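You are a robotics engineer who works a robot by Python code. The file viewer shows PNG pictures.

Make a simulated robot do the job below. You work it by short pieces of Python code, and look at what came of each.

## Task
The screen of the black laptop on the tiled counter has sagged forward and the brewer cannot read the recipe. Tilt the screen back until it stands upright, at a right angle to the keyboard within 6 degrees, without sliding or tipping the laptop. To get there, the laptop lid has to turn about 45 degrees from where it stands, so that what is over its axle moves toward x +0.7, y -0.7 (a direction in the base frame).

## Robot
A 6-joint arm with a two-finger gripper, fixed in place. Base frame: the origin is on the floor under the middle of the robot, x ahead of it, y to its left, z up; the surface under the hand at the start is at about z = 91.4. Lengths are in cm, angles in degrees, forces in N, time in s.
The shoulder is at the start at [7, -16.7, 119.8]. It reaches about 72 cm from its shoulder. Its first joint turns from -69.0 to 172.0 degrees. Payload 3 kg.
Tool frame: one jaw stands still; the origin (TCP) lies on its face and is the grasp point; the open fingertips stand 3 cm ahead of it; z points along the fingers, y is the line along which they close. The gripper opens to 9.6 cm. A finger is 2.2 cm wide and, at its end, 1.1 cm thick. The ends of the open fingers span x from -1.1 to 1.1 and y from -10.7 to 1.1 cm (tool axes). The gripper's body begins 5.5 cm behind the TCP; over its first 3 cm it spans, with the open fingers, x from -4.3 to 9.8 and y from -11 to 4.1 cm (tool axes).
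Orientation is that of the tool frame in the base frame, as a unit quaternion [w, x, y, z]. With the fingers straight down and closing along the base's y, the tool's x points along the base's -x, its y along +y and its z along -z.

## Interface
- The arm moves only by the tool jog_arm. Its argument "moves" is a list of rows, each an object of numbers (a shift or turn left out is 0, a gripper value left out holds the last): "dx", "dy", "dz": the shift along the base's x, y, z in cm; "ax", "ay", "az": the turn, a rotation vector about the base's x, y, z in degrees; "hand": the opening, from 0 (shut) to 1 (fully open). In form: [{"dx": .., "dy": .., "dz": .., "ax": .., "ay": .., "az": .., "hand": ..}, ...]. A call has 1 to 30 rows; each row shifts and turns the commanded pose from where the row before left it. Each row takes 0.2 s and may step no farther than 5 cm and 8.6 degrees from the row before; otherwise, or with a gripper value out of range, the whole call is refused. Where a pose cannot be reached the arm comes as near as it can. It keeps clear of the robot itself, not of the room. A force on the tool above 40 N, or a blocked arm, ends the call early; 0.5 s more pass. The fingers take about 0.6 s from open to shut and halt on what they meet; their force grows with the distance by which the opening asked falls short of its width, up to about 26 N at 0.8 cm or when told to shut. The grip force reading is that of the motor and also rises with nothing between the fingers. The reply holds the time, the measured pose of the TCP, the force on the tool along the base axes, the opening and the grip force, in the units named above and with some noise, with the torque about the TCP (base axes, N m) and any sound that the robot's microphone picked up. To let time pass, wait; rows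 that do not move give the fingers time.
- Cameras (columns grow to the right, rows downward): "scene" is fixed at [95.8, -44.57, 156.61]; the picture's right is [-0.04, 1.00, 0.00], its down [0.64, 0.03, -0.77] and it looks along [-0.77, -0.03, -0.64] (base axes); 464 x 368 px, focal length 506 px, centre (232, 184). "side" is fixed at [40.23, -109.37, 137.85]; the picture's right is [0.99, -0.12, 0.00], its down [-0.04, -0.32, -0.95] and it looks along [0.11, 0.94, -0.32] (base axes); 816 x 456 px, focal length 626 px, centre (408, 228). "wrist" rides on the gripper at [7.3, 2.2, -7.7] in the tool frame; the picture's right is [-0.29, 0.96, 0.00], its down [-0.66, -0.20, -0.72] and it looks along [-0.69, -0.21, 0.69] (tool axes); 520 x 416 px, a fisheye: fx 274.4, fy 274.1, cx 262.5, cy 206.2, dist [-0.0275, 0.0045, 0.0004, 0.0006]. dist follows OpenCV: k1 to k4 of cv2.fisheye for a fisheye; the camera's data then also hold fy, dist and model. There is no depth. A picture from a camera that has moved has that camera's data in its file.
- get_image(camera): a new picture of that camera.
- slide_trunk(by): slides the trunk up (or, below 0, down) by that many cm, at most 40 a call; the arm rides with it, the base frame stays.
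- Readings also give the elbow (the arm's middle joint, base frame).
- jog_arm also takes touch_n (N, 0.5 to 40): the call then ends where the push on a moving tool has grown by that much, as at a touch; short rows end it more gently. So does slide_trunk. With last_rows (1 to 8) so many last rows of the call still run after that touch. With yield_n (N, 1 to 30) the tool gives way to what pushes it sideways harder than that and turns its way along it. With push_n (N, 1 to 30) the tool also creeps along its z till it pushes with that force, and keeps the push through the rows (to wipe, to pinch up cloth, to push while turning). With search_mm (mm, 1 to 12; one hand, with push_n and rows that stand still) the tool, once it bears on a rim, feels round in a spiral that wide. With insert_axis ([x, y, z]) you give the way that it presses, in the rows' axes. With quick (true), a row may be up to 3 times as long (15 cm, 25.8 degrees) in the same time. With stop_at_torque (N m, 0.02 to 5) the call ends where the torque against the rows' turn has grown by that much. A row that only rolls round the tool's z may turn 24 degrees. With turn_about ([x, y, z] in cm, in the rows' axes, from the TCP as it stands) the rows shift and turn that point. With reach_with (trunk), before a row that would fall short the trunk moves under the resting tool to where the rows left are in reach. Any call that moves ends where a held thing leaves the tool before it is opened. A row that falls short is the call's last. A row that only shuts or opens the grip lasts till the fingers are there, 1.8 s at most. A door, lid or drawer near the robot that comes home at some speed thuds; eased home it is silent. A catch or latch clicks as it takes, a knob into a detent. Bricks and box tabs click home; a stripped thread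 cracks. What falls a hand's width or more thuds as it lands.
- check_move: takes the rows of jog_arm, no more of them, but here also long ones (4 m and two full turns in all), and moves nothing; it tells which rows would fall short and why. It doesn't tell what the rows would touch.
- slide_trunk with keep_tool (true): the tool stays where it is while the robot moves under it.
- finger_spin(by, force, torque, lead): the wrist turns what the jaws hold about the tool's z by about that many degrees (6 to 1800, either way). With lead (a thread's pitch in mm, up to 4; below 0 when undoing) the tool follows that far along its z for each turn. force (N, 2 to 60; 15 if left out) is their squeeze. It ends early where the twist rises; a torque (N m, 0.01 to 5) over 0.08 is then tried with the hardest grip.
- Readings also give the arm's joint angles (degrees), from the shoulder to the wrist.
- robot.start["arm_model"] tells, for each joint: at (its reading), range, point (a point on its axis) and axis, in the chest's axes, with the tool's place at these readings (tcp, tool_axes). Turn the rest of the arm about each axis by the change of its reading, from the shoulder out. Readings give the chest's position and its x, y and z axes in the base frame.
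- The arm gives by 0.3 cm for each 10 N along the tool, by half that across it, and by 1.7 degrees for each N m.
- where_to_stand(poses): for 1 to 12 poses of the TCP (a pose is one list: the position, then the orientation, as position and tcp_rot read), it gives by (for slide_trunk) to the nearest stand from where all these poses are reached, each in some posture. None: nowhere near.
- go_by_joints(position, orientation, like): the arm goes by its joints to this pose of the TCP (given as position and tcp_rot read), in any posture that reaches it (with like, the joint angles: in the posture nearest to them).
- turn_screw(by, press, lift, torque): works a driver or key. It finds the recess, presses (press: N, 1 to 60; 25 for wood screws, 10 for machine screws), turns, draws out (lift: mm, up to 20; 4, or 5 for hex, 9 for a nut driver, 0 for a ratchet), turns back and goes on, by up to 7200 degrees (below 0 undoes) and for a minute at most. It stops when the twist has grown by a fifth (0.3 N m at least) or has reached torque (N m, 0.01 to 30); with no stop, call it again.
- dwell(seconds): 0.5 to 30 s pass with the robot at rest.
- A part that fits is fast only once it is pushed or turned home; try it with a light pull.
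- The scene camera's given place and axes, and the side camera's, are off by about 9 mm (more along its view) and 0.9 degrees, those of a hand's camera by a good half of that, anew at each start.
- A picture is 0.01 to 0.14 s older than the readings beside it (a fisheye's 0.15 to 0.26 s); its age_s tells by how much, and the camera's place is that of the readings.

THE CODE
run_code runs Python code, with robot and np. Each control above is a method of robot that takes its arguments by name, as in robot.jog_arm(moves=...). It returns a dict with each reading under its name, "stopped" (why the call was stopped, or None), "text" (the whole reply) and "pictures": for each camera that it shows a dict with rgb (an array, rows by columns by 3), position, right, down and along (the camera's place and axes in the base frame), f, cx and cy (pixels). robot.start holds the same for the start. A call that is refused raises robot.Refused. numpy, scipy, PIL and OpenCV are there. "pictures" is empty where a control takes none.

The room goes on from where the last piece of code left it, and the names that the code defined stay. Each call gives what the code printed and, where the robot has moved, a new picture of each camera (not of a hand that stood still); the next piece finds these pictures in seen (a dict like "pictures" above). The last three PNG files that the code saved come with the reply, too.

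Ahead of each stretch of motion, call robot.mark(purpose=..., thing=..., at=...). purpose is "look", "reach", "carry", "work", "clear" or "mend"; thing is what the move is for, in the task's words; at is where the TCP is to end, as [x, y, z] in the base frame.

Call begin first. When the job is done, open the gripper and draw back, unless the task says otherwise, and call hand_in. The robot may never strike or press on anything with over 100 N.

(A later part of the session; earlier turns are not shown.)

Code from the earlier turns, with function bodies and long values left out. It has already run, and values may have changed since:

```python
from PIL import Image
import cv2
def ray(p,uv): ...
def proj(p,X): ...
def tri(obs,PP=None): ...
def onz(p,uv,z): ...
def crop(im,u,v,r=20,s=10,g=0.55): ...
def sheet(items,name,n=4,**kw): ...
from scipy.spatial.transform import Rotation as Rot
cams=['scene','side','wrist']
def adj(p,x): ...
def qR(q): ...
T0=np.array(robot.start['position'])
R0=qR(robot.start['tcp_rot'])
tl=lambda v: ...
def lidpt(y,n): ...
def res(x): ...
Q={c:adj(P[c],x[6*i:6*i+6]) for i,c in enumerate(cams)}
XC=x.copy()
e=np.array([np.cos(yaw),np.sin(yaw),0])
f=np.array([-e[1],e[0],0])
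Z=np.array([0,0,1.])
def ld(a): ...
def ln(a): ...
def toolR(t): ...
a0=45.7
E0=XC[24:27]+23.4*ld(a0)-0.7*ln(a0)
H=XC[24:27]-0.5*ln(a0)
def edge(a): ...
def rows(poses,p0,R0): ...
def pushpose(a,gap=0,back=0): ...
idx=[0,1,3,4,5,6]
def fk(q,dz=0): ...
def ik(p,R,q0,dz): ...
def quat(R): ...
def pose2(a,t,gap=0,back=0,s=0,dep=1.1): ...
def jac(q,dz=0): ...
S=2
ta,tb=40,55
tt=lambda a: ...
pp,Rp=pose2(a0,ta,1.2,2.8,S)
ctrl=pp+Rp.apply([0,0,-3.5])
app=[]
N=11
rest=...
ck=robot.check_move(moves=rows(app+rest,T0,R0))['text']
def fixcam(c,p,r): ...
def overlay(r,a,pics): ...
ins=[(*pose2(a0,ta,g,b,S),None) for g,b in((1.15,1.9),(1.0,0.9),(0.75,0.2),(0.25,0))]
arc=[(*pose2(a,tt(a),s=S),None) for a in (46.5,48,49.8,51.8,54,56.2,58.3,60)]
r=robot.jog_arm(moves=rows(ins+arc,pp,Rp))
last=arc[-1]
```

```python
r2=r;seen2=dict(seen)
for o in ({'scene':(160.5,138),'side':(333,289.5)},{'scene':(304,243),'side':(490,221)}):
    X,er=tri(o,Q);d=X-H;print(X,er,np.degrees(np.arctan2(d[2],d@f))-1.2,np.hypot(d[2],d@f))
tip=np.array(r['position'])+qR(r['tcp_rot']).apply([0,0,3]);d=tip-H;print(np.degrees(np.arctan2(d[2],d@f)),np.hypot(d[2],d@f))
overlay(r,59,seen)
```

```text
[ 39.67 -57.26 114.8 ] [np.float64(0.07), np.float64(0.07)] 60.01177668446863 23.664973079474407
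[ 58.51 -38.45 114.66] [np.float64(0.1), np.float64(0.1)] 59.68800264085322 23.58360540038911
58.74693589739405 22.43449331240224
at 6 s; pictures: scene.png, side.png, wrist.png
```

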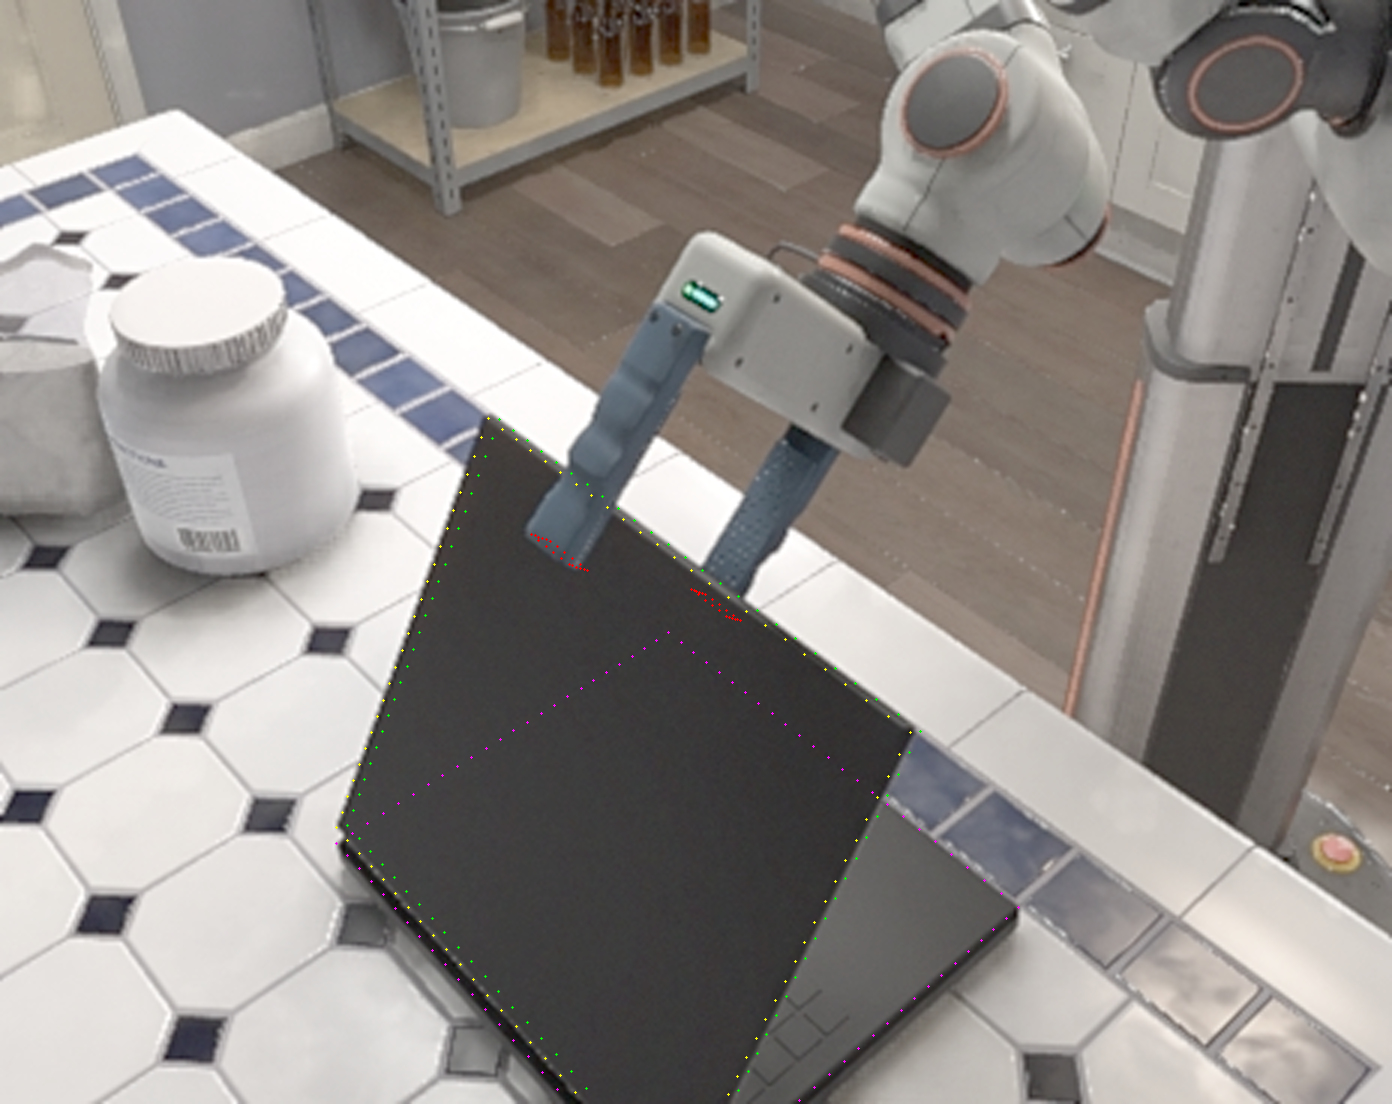

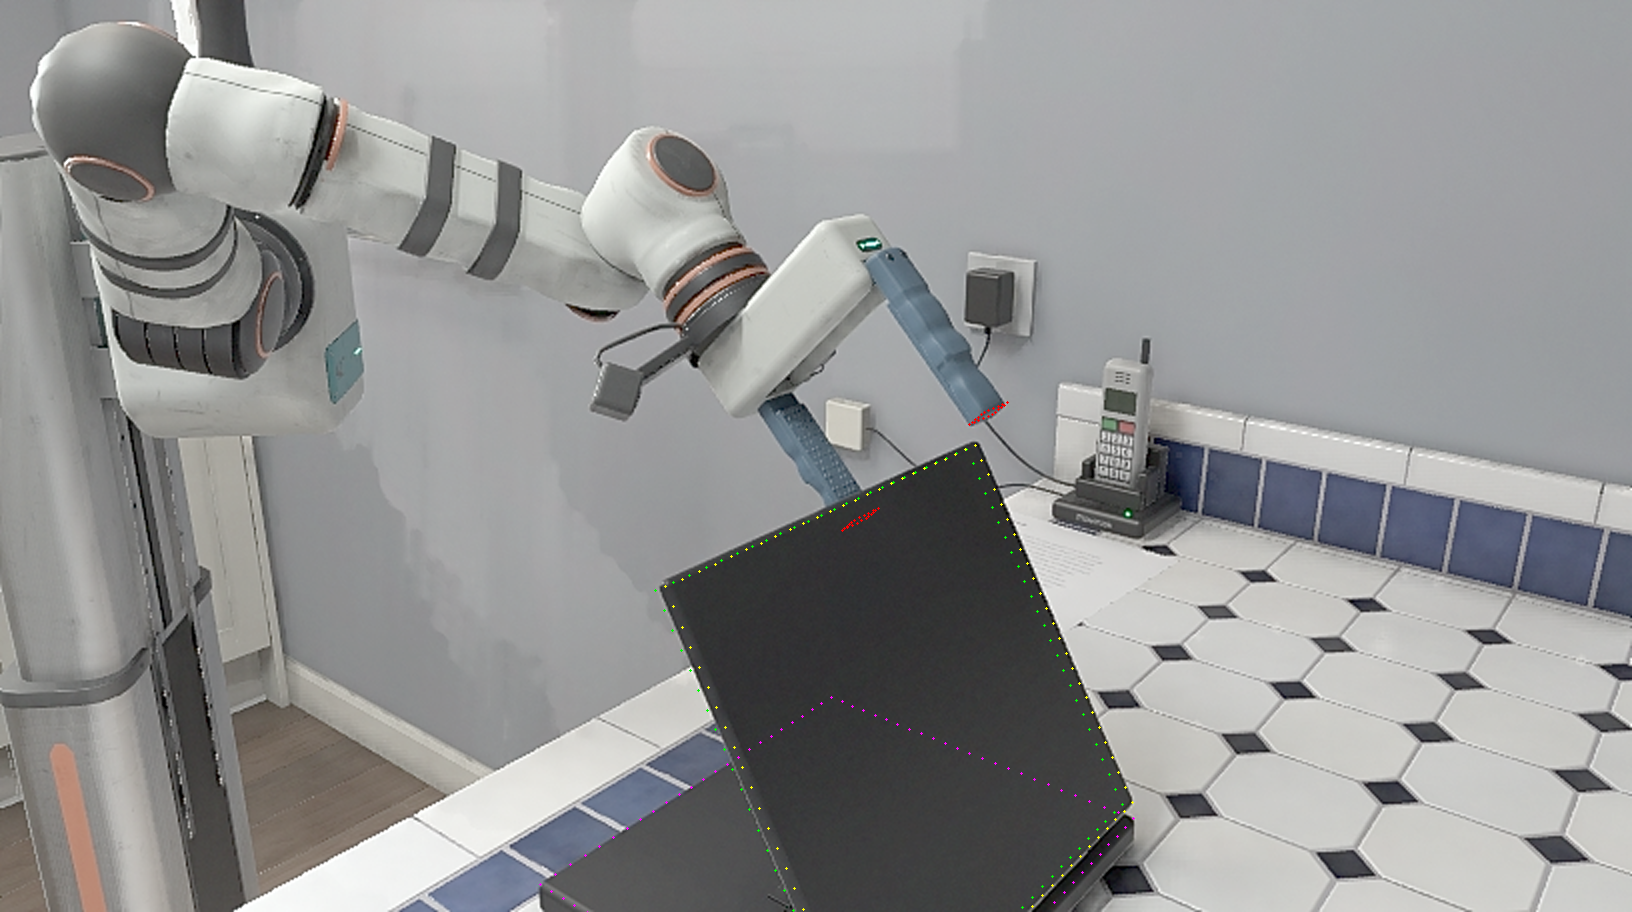

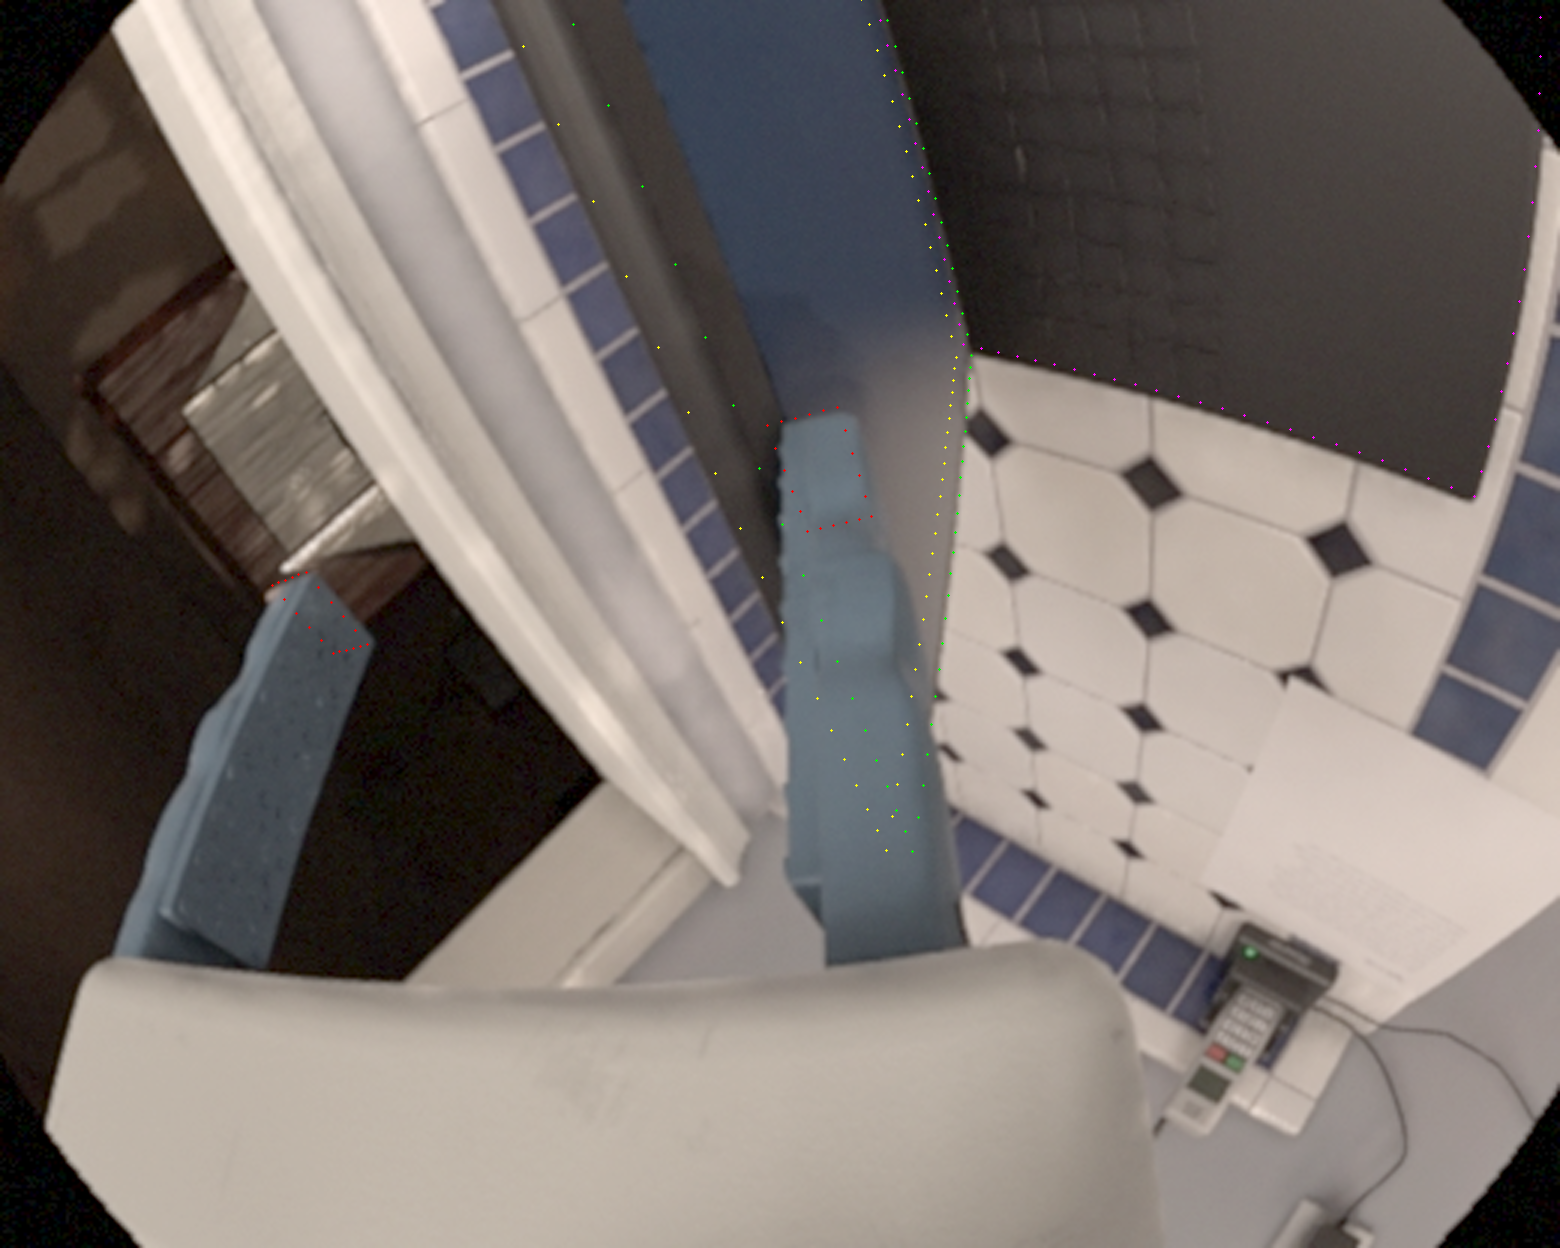

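```python
arc=[(*pose2(a,tt(a),s=S,dep=1.1-0.15*(a-60)/30),None) for a in (61.3,63.2,65.5,68,70.5,73,75.5,78,80.5,83,85.3,87.3,88.9,90)]
robot.mark(purpose='work',thing='laptop screen',at=list(map(float,arc[-1][0])))
r=robot.jog_arm(moves=rows(arc,*last[:2]));print(r['text'],arc[-1][0]);last=arc[-1]
```

```text
time_s: 8.8
position: [56.58, -52.56, 118.3]
tcp_rot: [0.178, -0.338, 0.82, -0.426]
ft_force: [-2.7, 2.1, 0.1]
wrist_torque: [0.01, 0.07, -0.01]
grip_width: 9.61
grip_force: 0.1
joint angles: [-31.9, 136.5, 0.0, 83.2, 72.6, -34.7, -2.3]
elbow: [19.61, -34.93, 134.78]
joints allow a turn about the tool's z of: [170.0, -170.0]
trunk travel left (down, up): [-77.6, 16.4]
chest position: [0.03, -0.23, 119.8]
chest axes: [[1.0, 0.0, 0.0], [0.0, 1.0, 0.002], [0.0, -0.002, 1.0]] [ 56.68 -52.69 118.23]
at 9 s; pictures: scene, wrist, side
```

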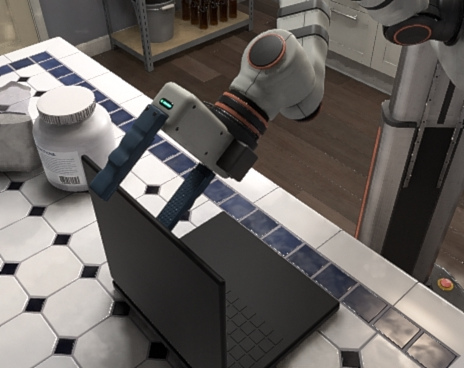

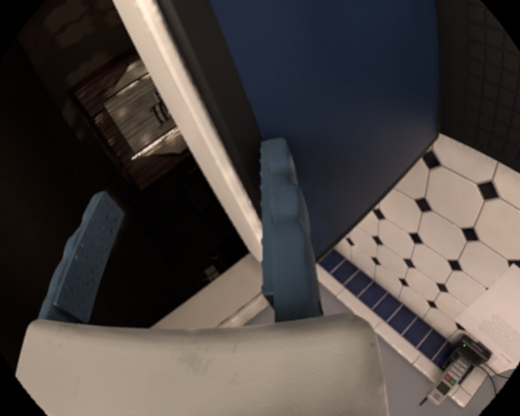

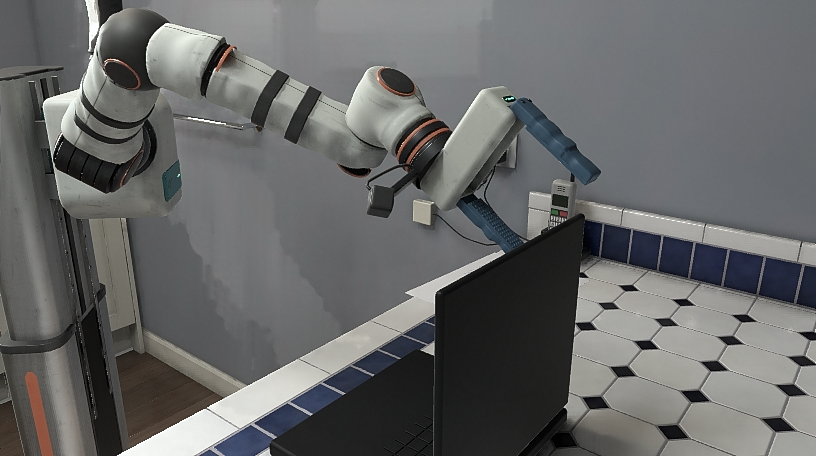

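```python
for o in ({'scene':(81,155.5),'side':(442,292)},{'scene':(220,283),'side':(585.5,214)}):
    X,er=tri(o,Q);d=X-H;print(X,er,np.degrees(np.arctan2(d[2],d@f))-1.2,np.hypot(d[2],d@f))
overlay(r,90,seen);seen3=dict(seen)
p,R,_=last
ret=[(p+f*a+Z*b,R,1.0) for a,b in((.6,.1),(1.8,.6),(3.4,1.5),(5.2,2.7),(7,3.9),(8.3,4.9),(9,5.5))]
print(robot.check_move(moves=rows(ret,p,R))['text'])
q=np.array(r['joint angles'])[idx]
for a,b,_ in ret:
    q,er=ik(a,b,q,0);print(q.round(0),round(er,2),np.linalg.svd(jac(q))[1][-1].round(2))
```

```text
[ 48.02 -65.53 117.94] [np.float64(0.03), np.float64(0.03)] 89.65014954658893 23.88595618140956
[ 66.79 -47.05 117.93] [np.float64(0.05), np.float64(0.05)] 89.92494491566124 23.874486601273652
every row is in reach
[-31. 136.  84.  71. -36.  -2.] 0.0 4.27
[-27. 134.  88.  69. -38.  -1.] 0.0 4.66
[-23. 133.  93.  67. -42.  -0.] 0.0 5.08
[-18. 132.  98.  67. -46.  -1.] 0.0 5.42
[-13. 131. 103.  67. -50.  -1.] 0.0 5.61
[ -9. 131. 105.  68. -53.  -2.] 0.0 5.65
[ -8. 131. 107.  68. -54.  -2.] 0.0 5.65
at 9 s; pictures: scene, wrist, side, scene.png, side.png, wrist.png
```

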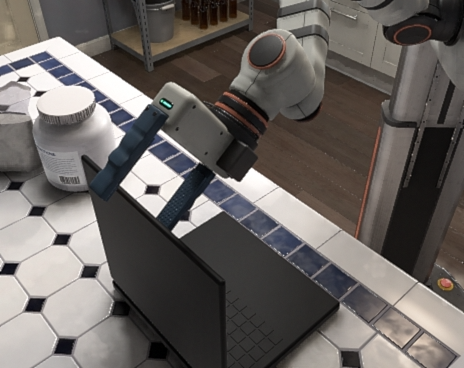

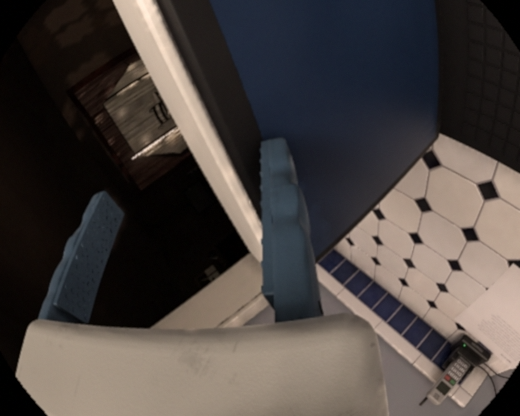

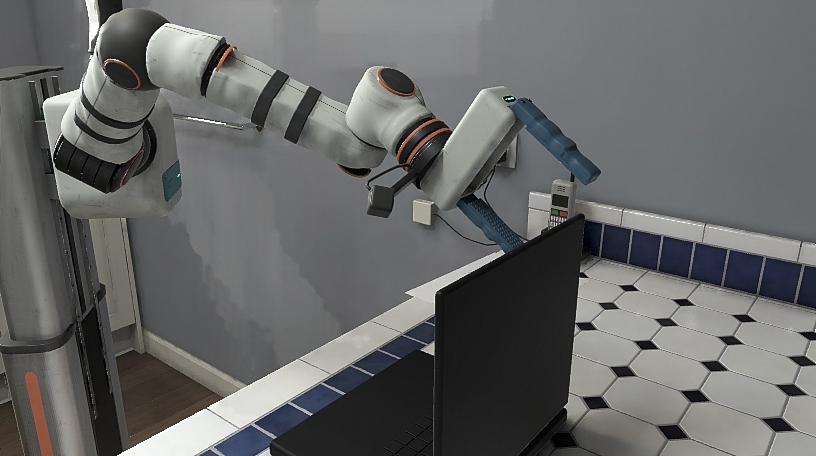

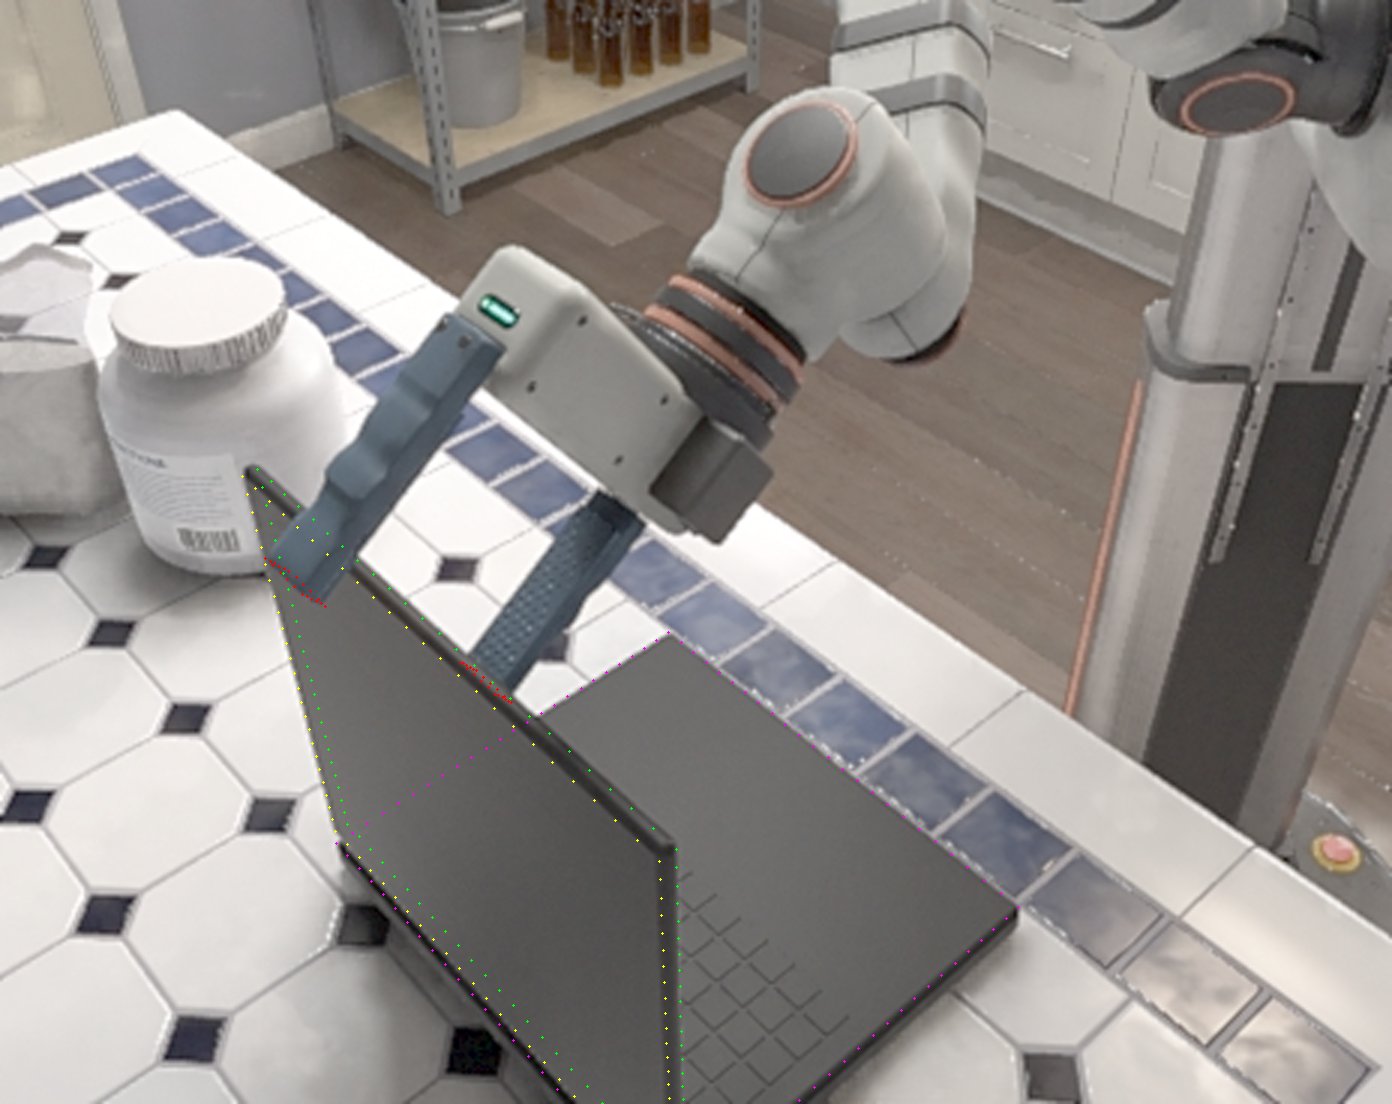

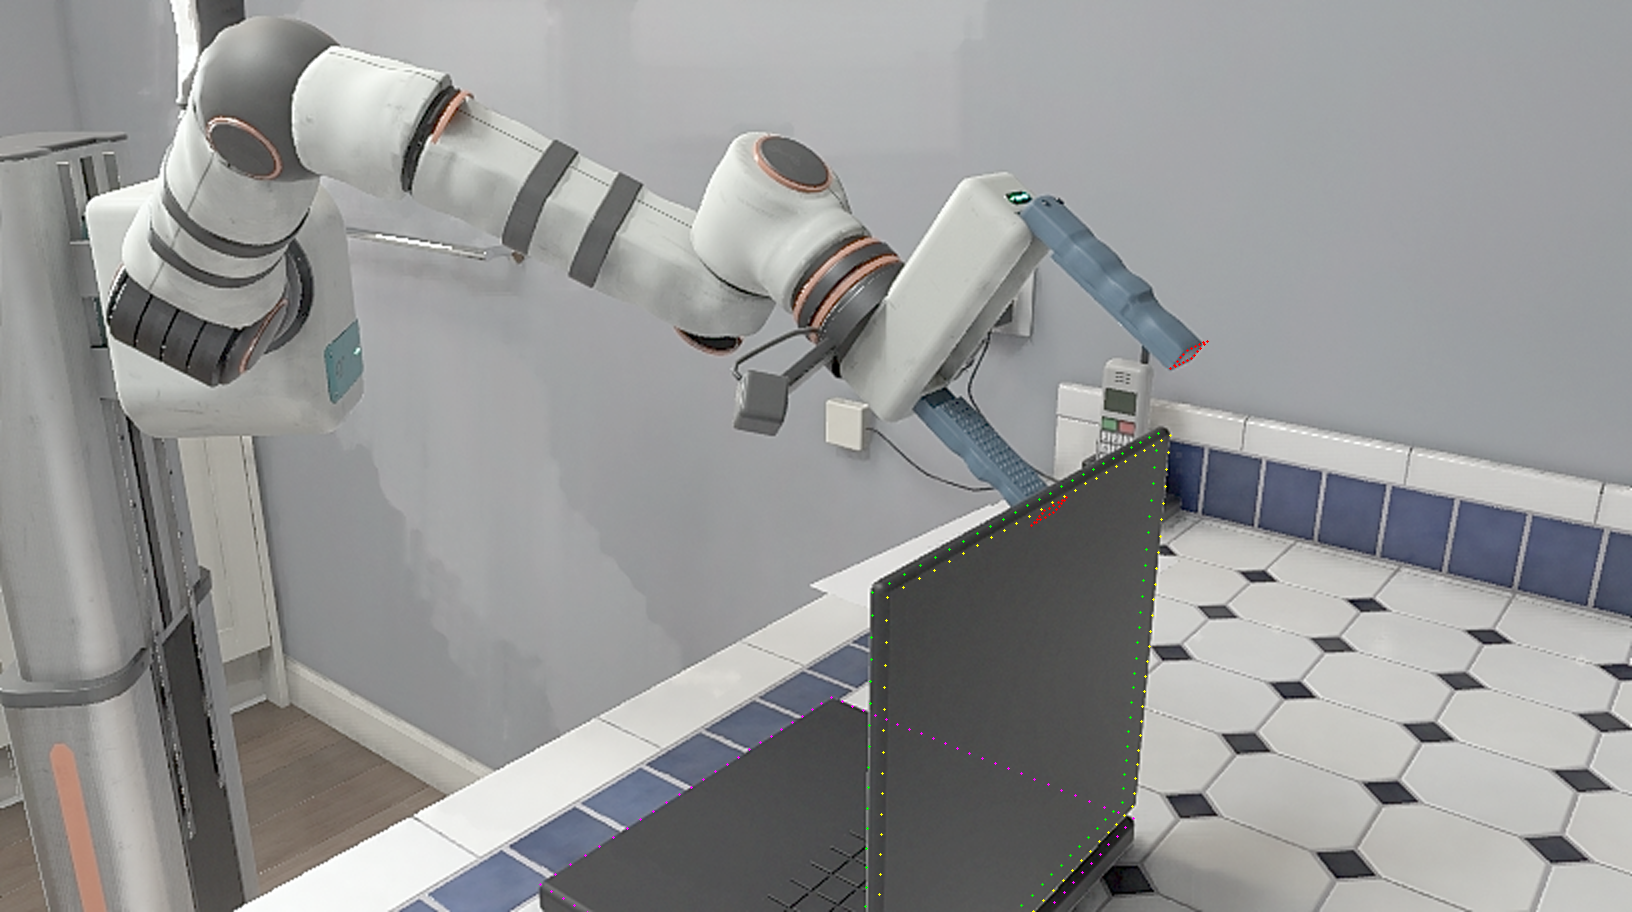

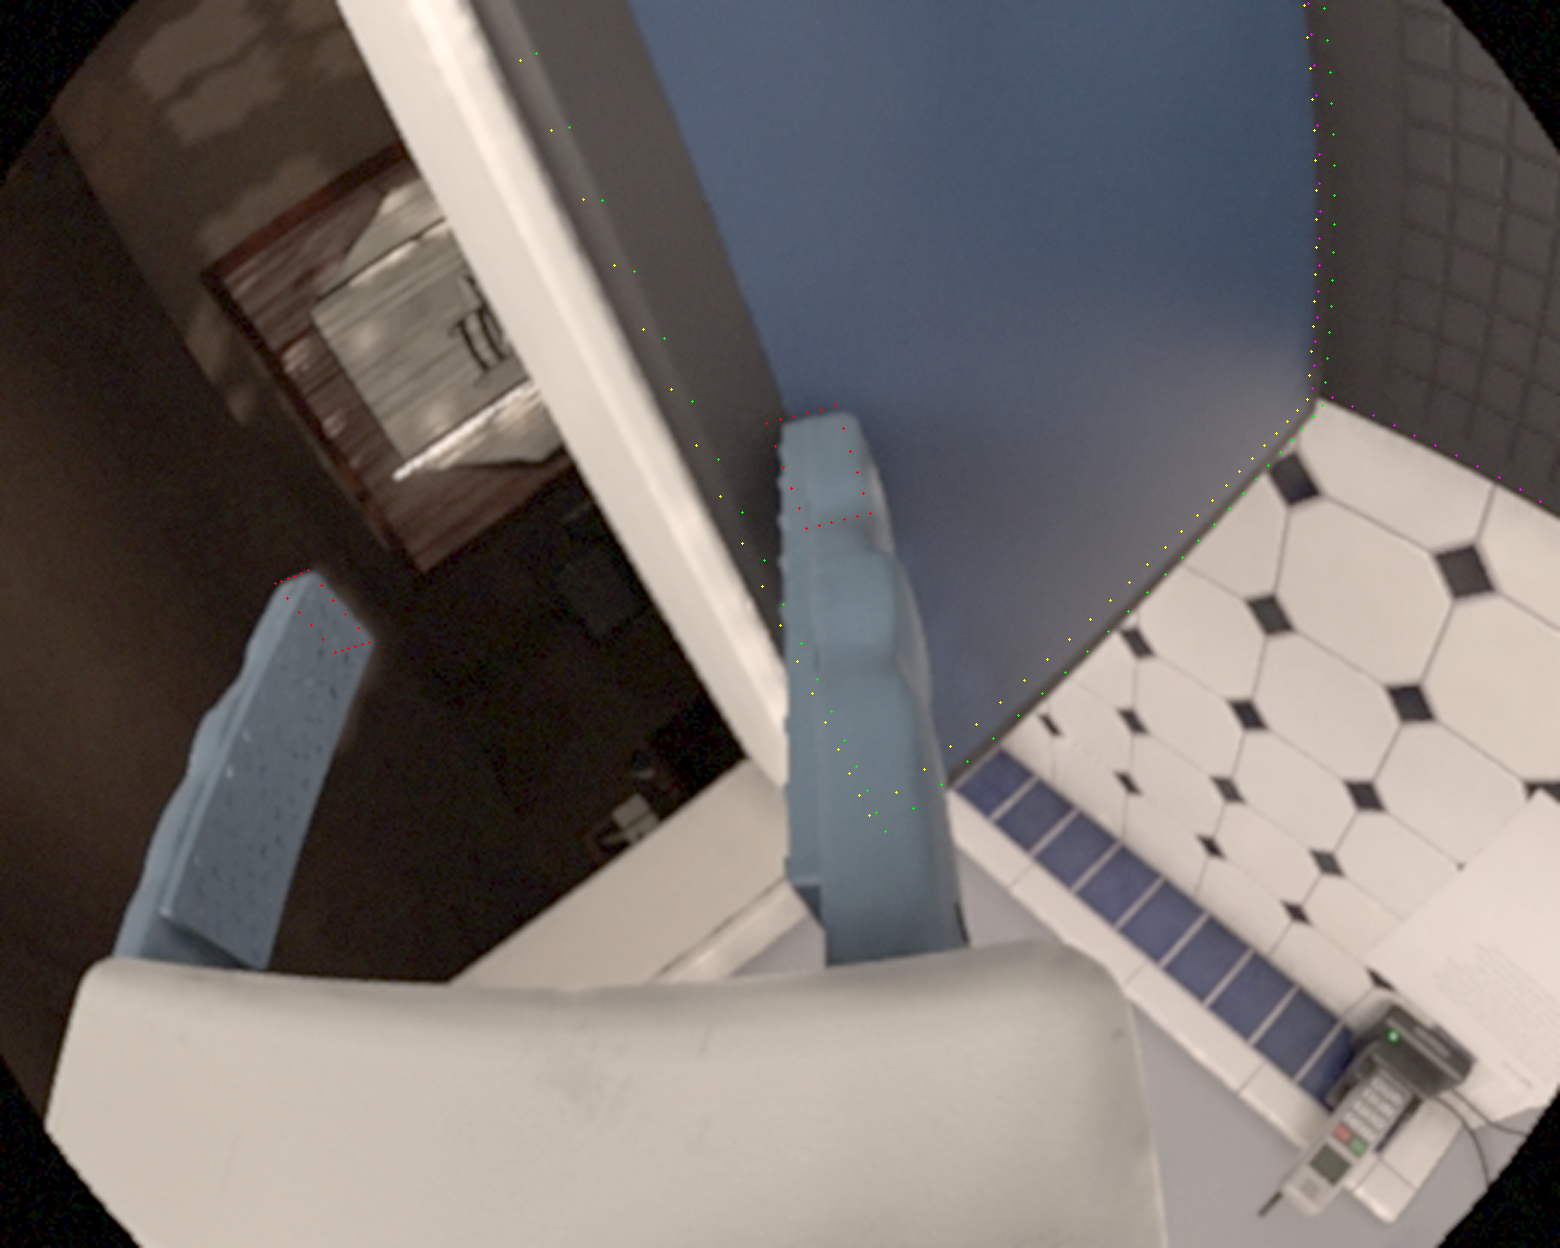

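```python
ret=[(p+f*a+Z*b,R,1.0) for a,b in((.6,.1),(1.9,.6),(3.7,1.7),(5.8,3.2),(7.9,4.8),(9.7,6.3),(11,7.4),(11.6,8))]
ck=robot.check_move(moves=rows(ret,p,R))['text'];print(ck)
if ck.startswith('every'):
    robot.mark(purpose='clear',thing='laptop screen',at=list(map(float,ret[-1][0])))
    r=robot.jog_arm(moves=rows(ret,p,R));print(r['text'])
```

```text
every row is in reach
time_s: 11.0
position: [48.58, -44.07, 126.11]
tcp_rot: [0.175, -0.337, 0.82, -0.428]
ft_force: [0.9, -0.3, 0.7]
wrist_torque: [0.03, 0.0, 0.01]
grip_width: 9.61
grip_force: 0.0
joint angles: [-1.5, 134.4, 0.0, 111.9, 73.1, -57.6, -2.0]
elbow: [10.07, -35.3, 137.92]
joints allow a turn about the tool's z of: [170.0, -170.0]
trunk travel left (down, up): [-77.6, 16.4]
chest position: [0.09, -0.27, 119.8]
chest axes: [[1.0, 0.0, -0.0005], [0.0, 1.0, 0.0024], [0.0005, -0.0024, 1.0]]
at 11 s; pictures: scene, wrist, side
```

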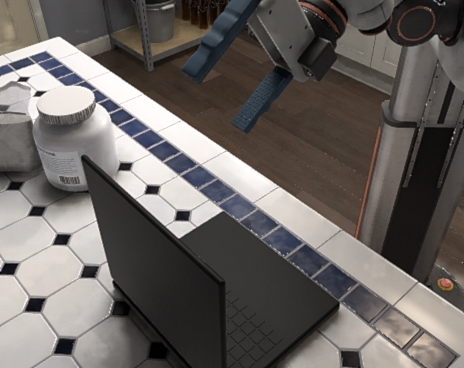

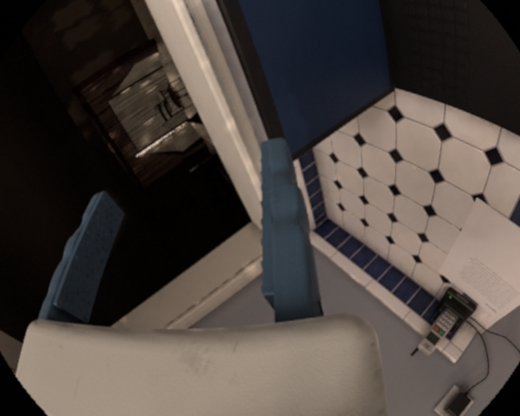

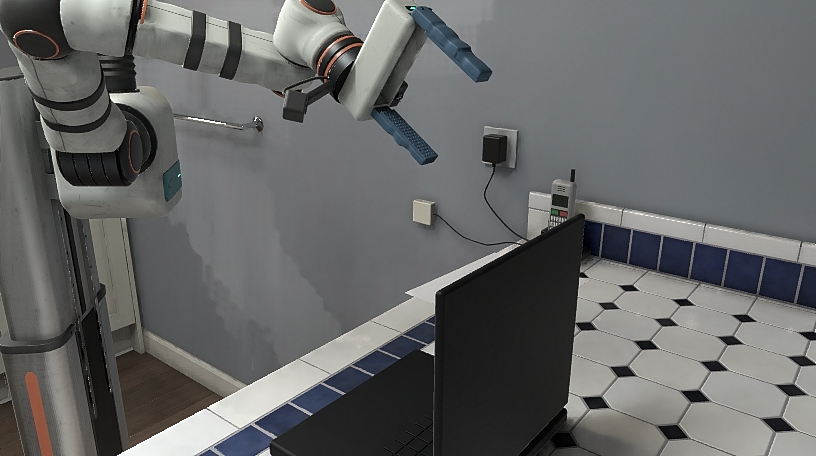

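Request:
hand_in()

```text
Handed in.
```

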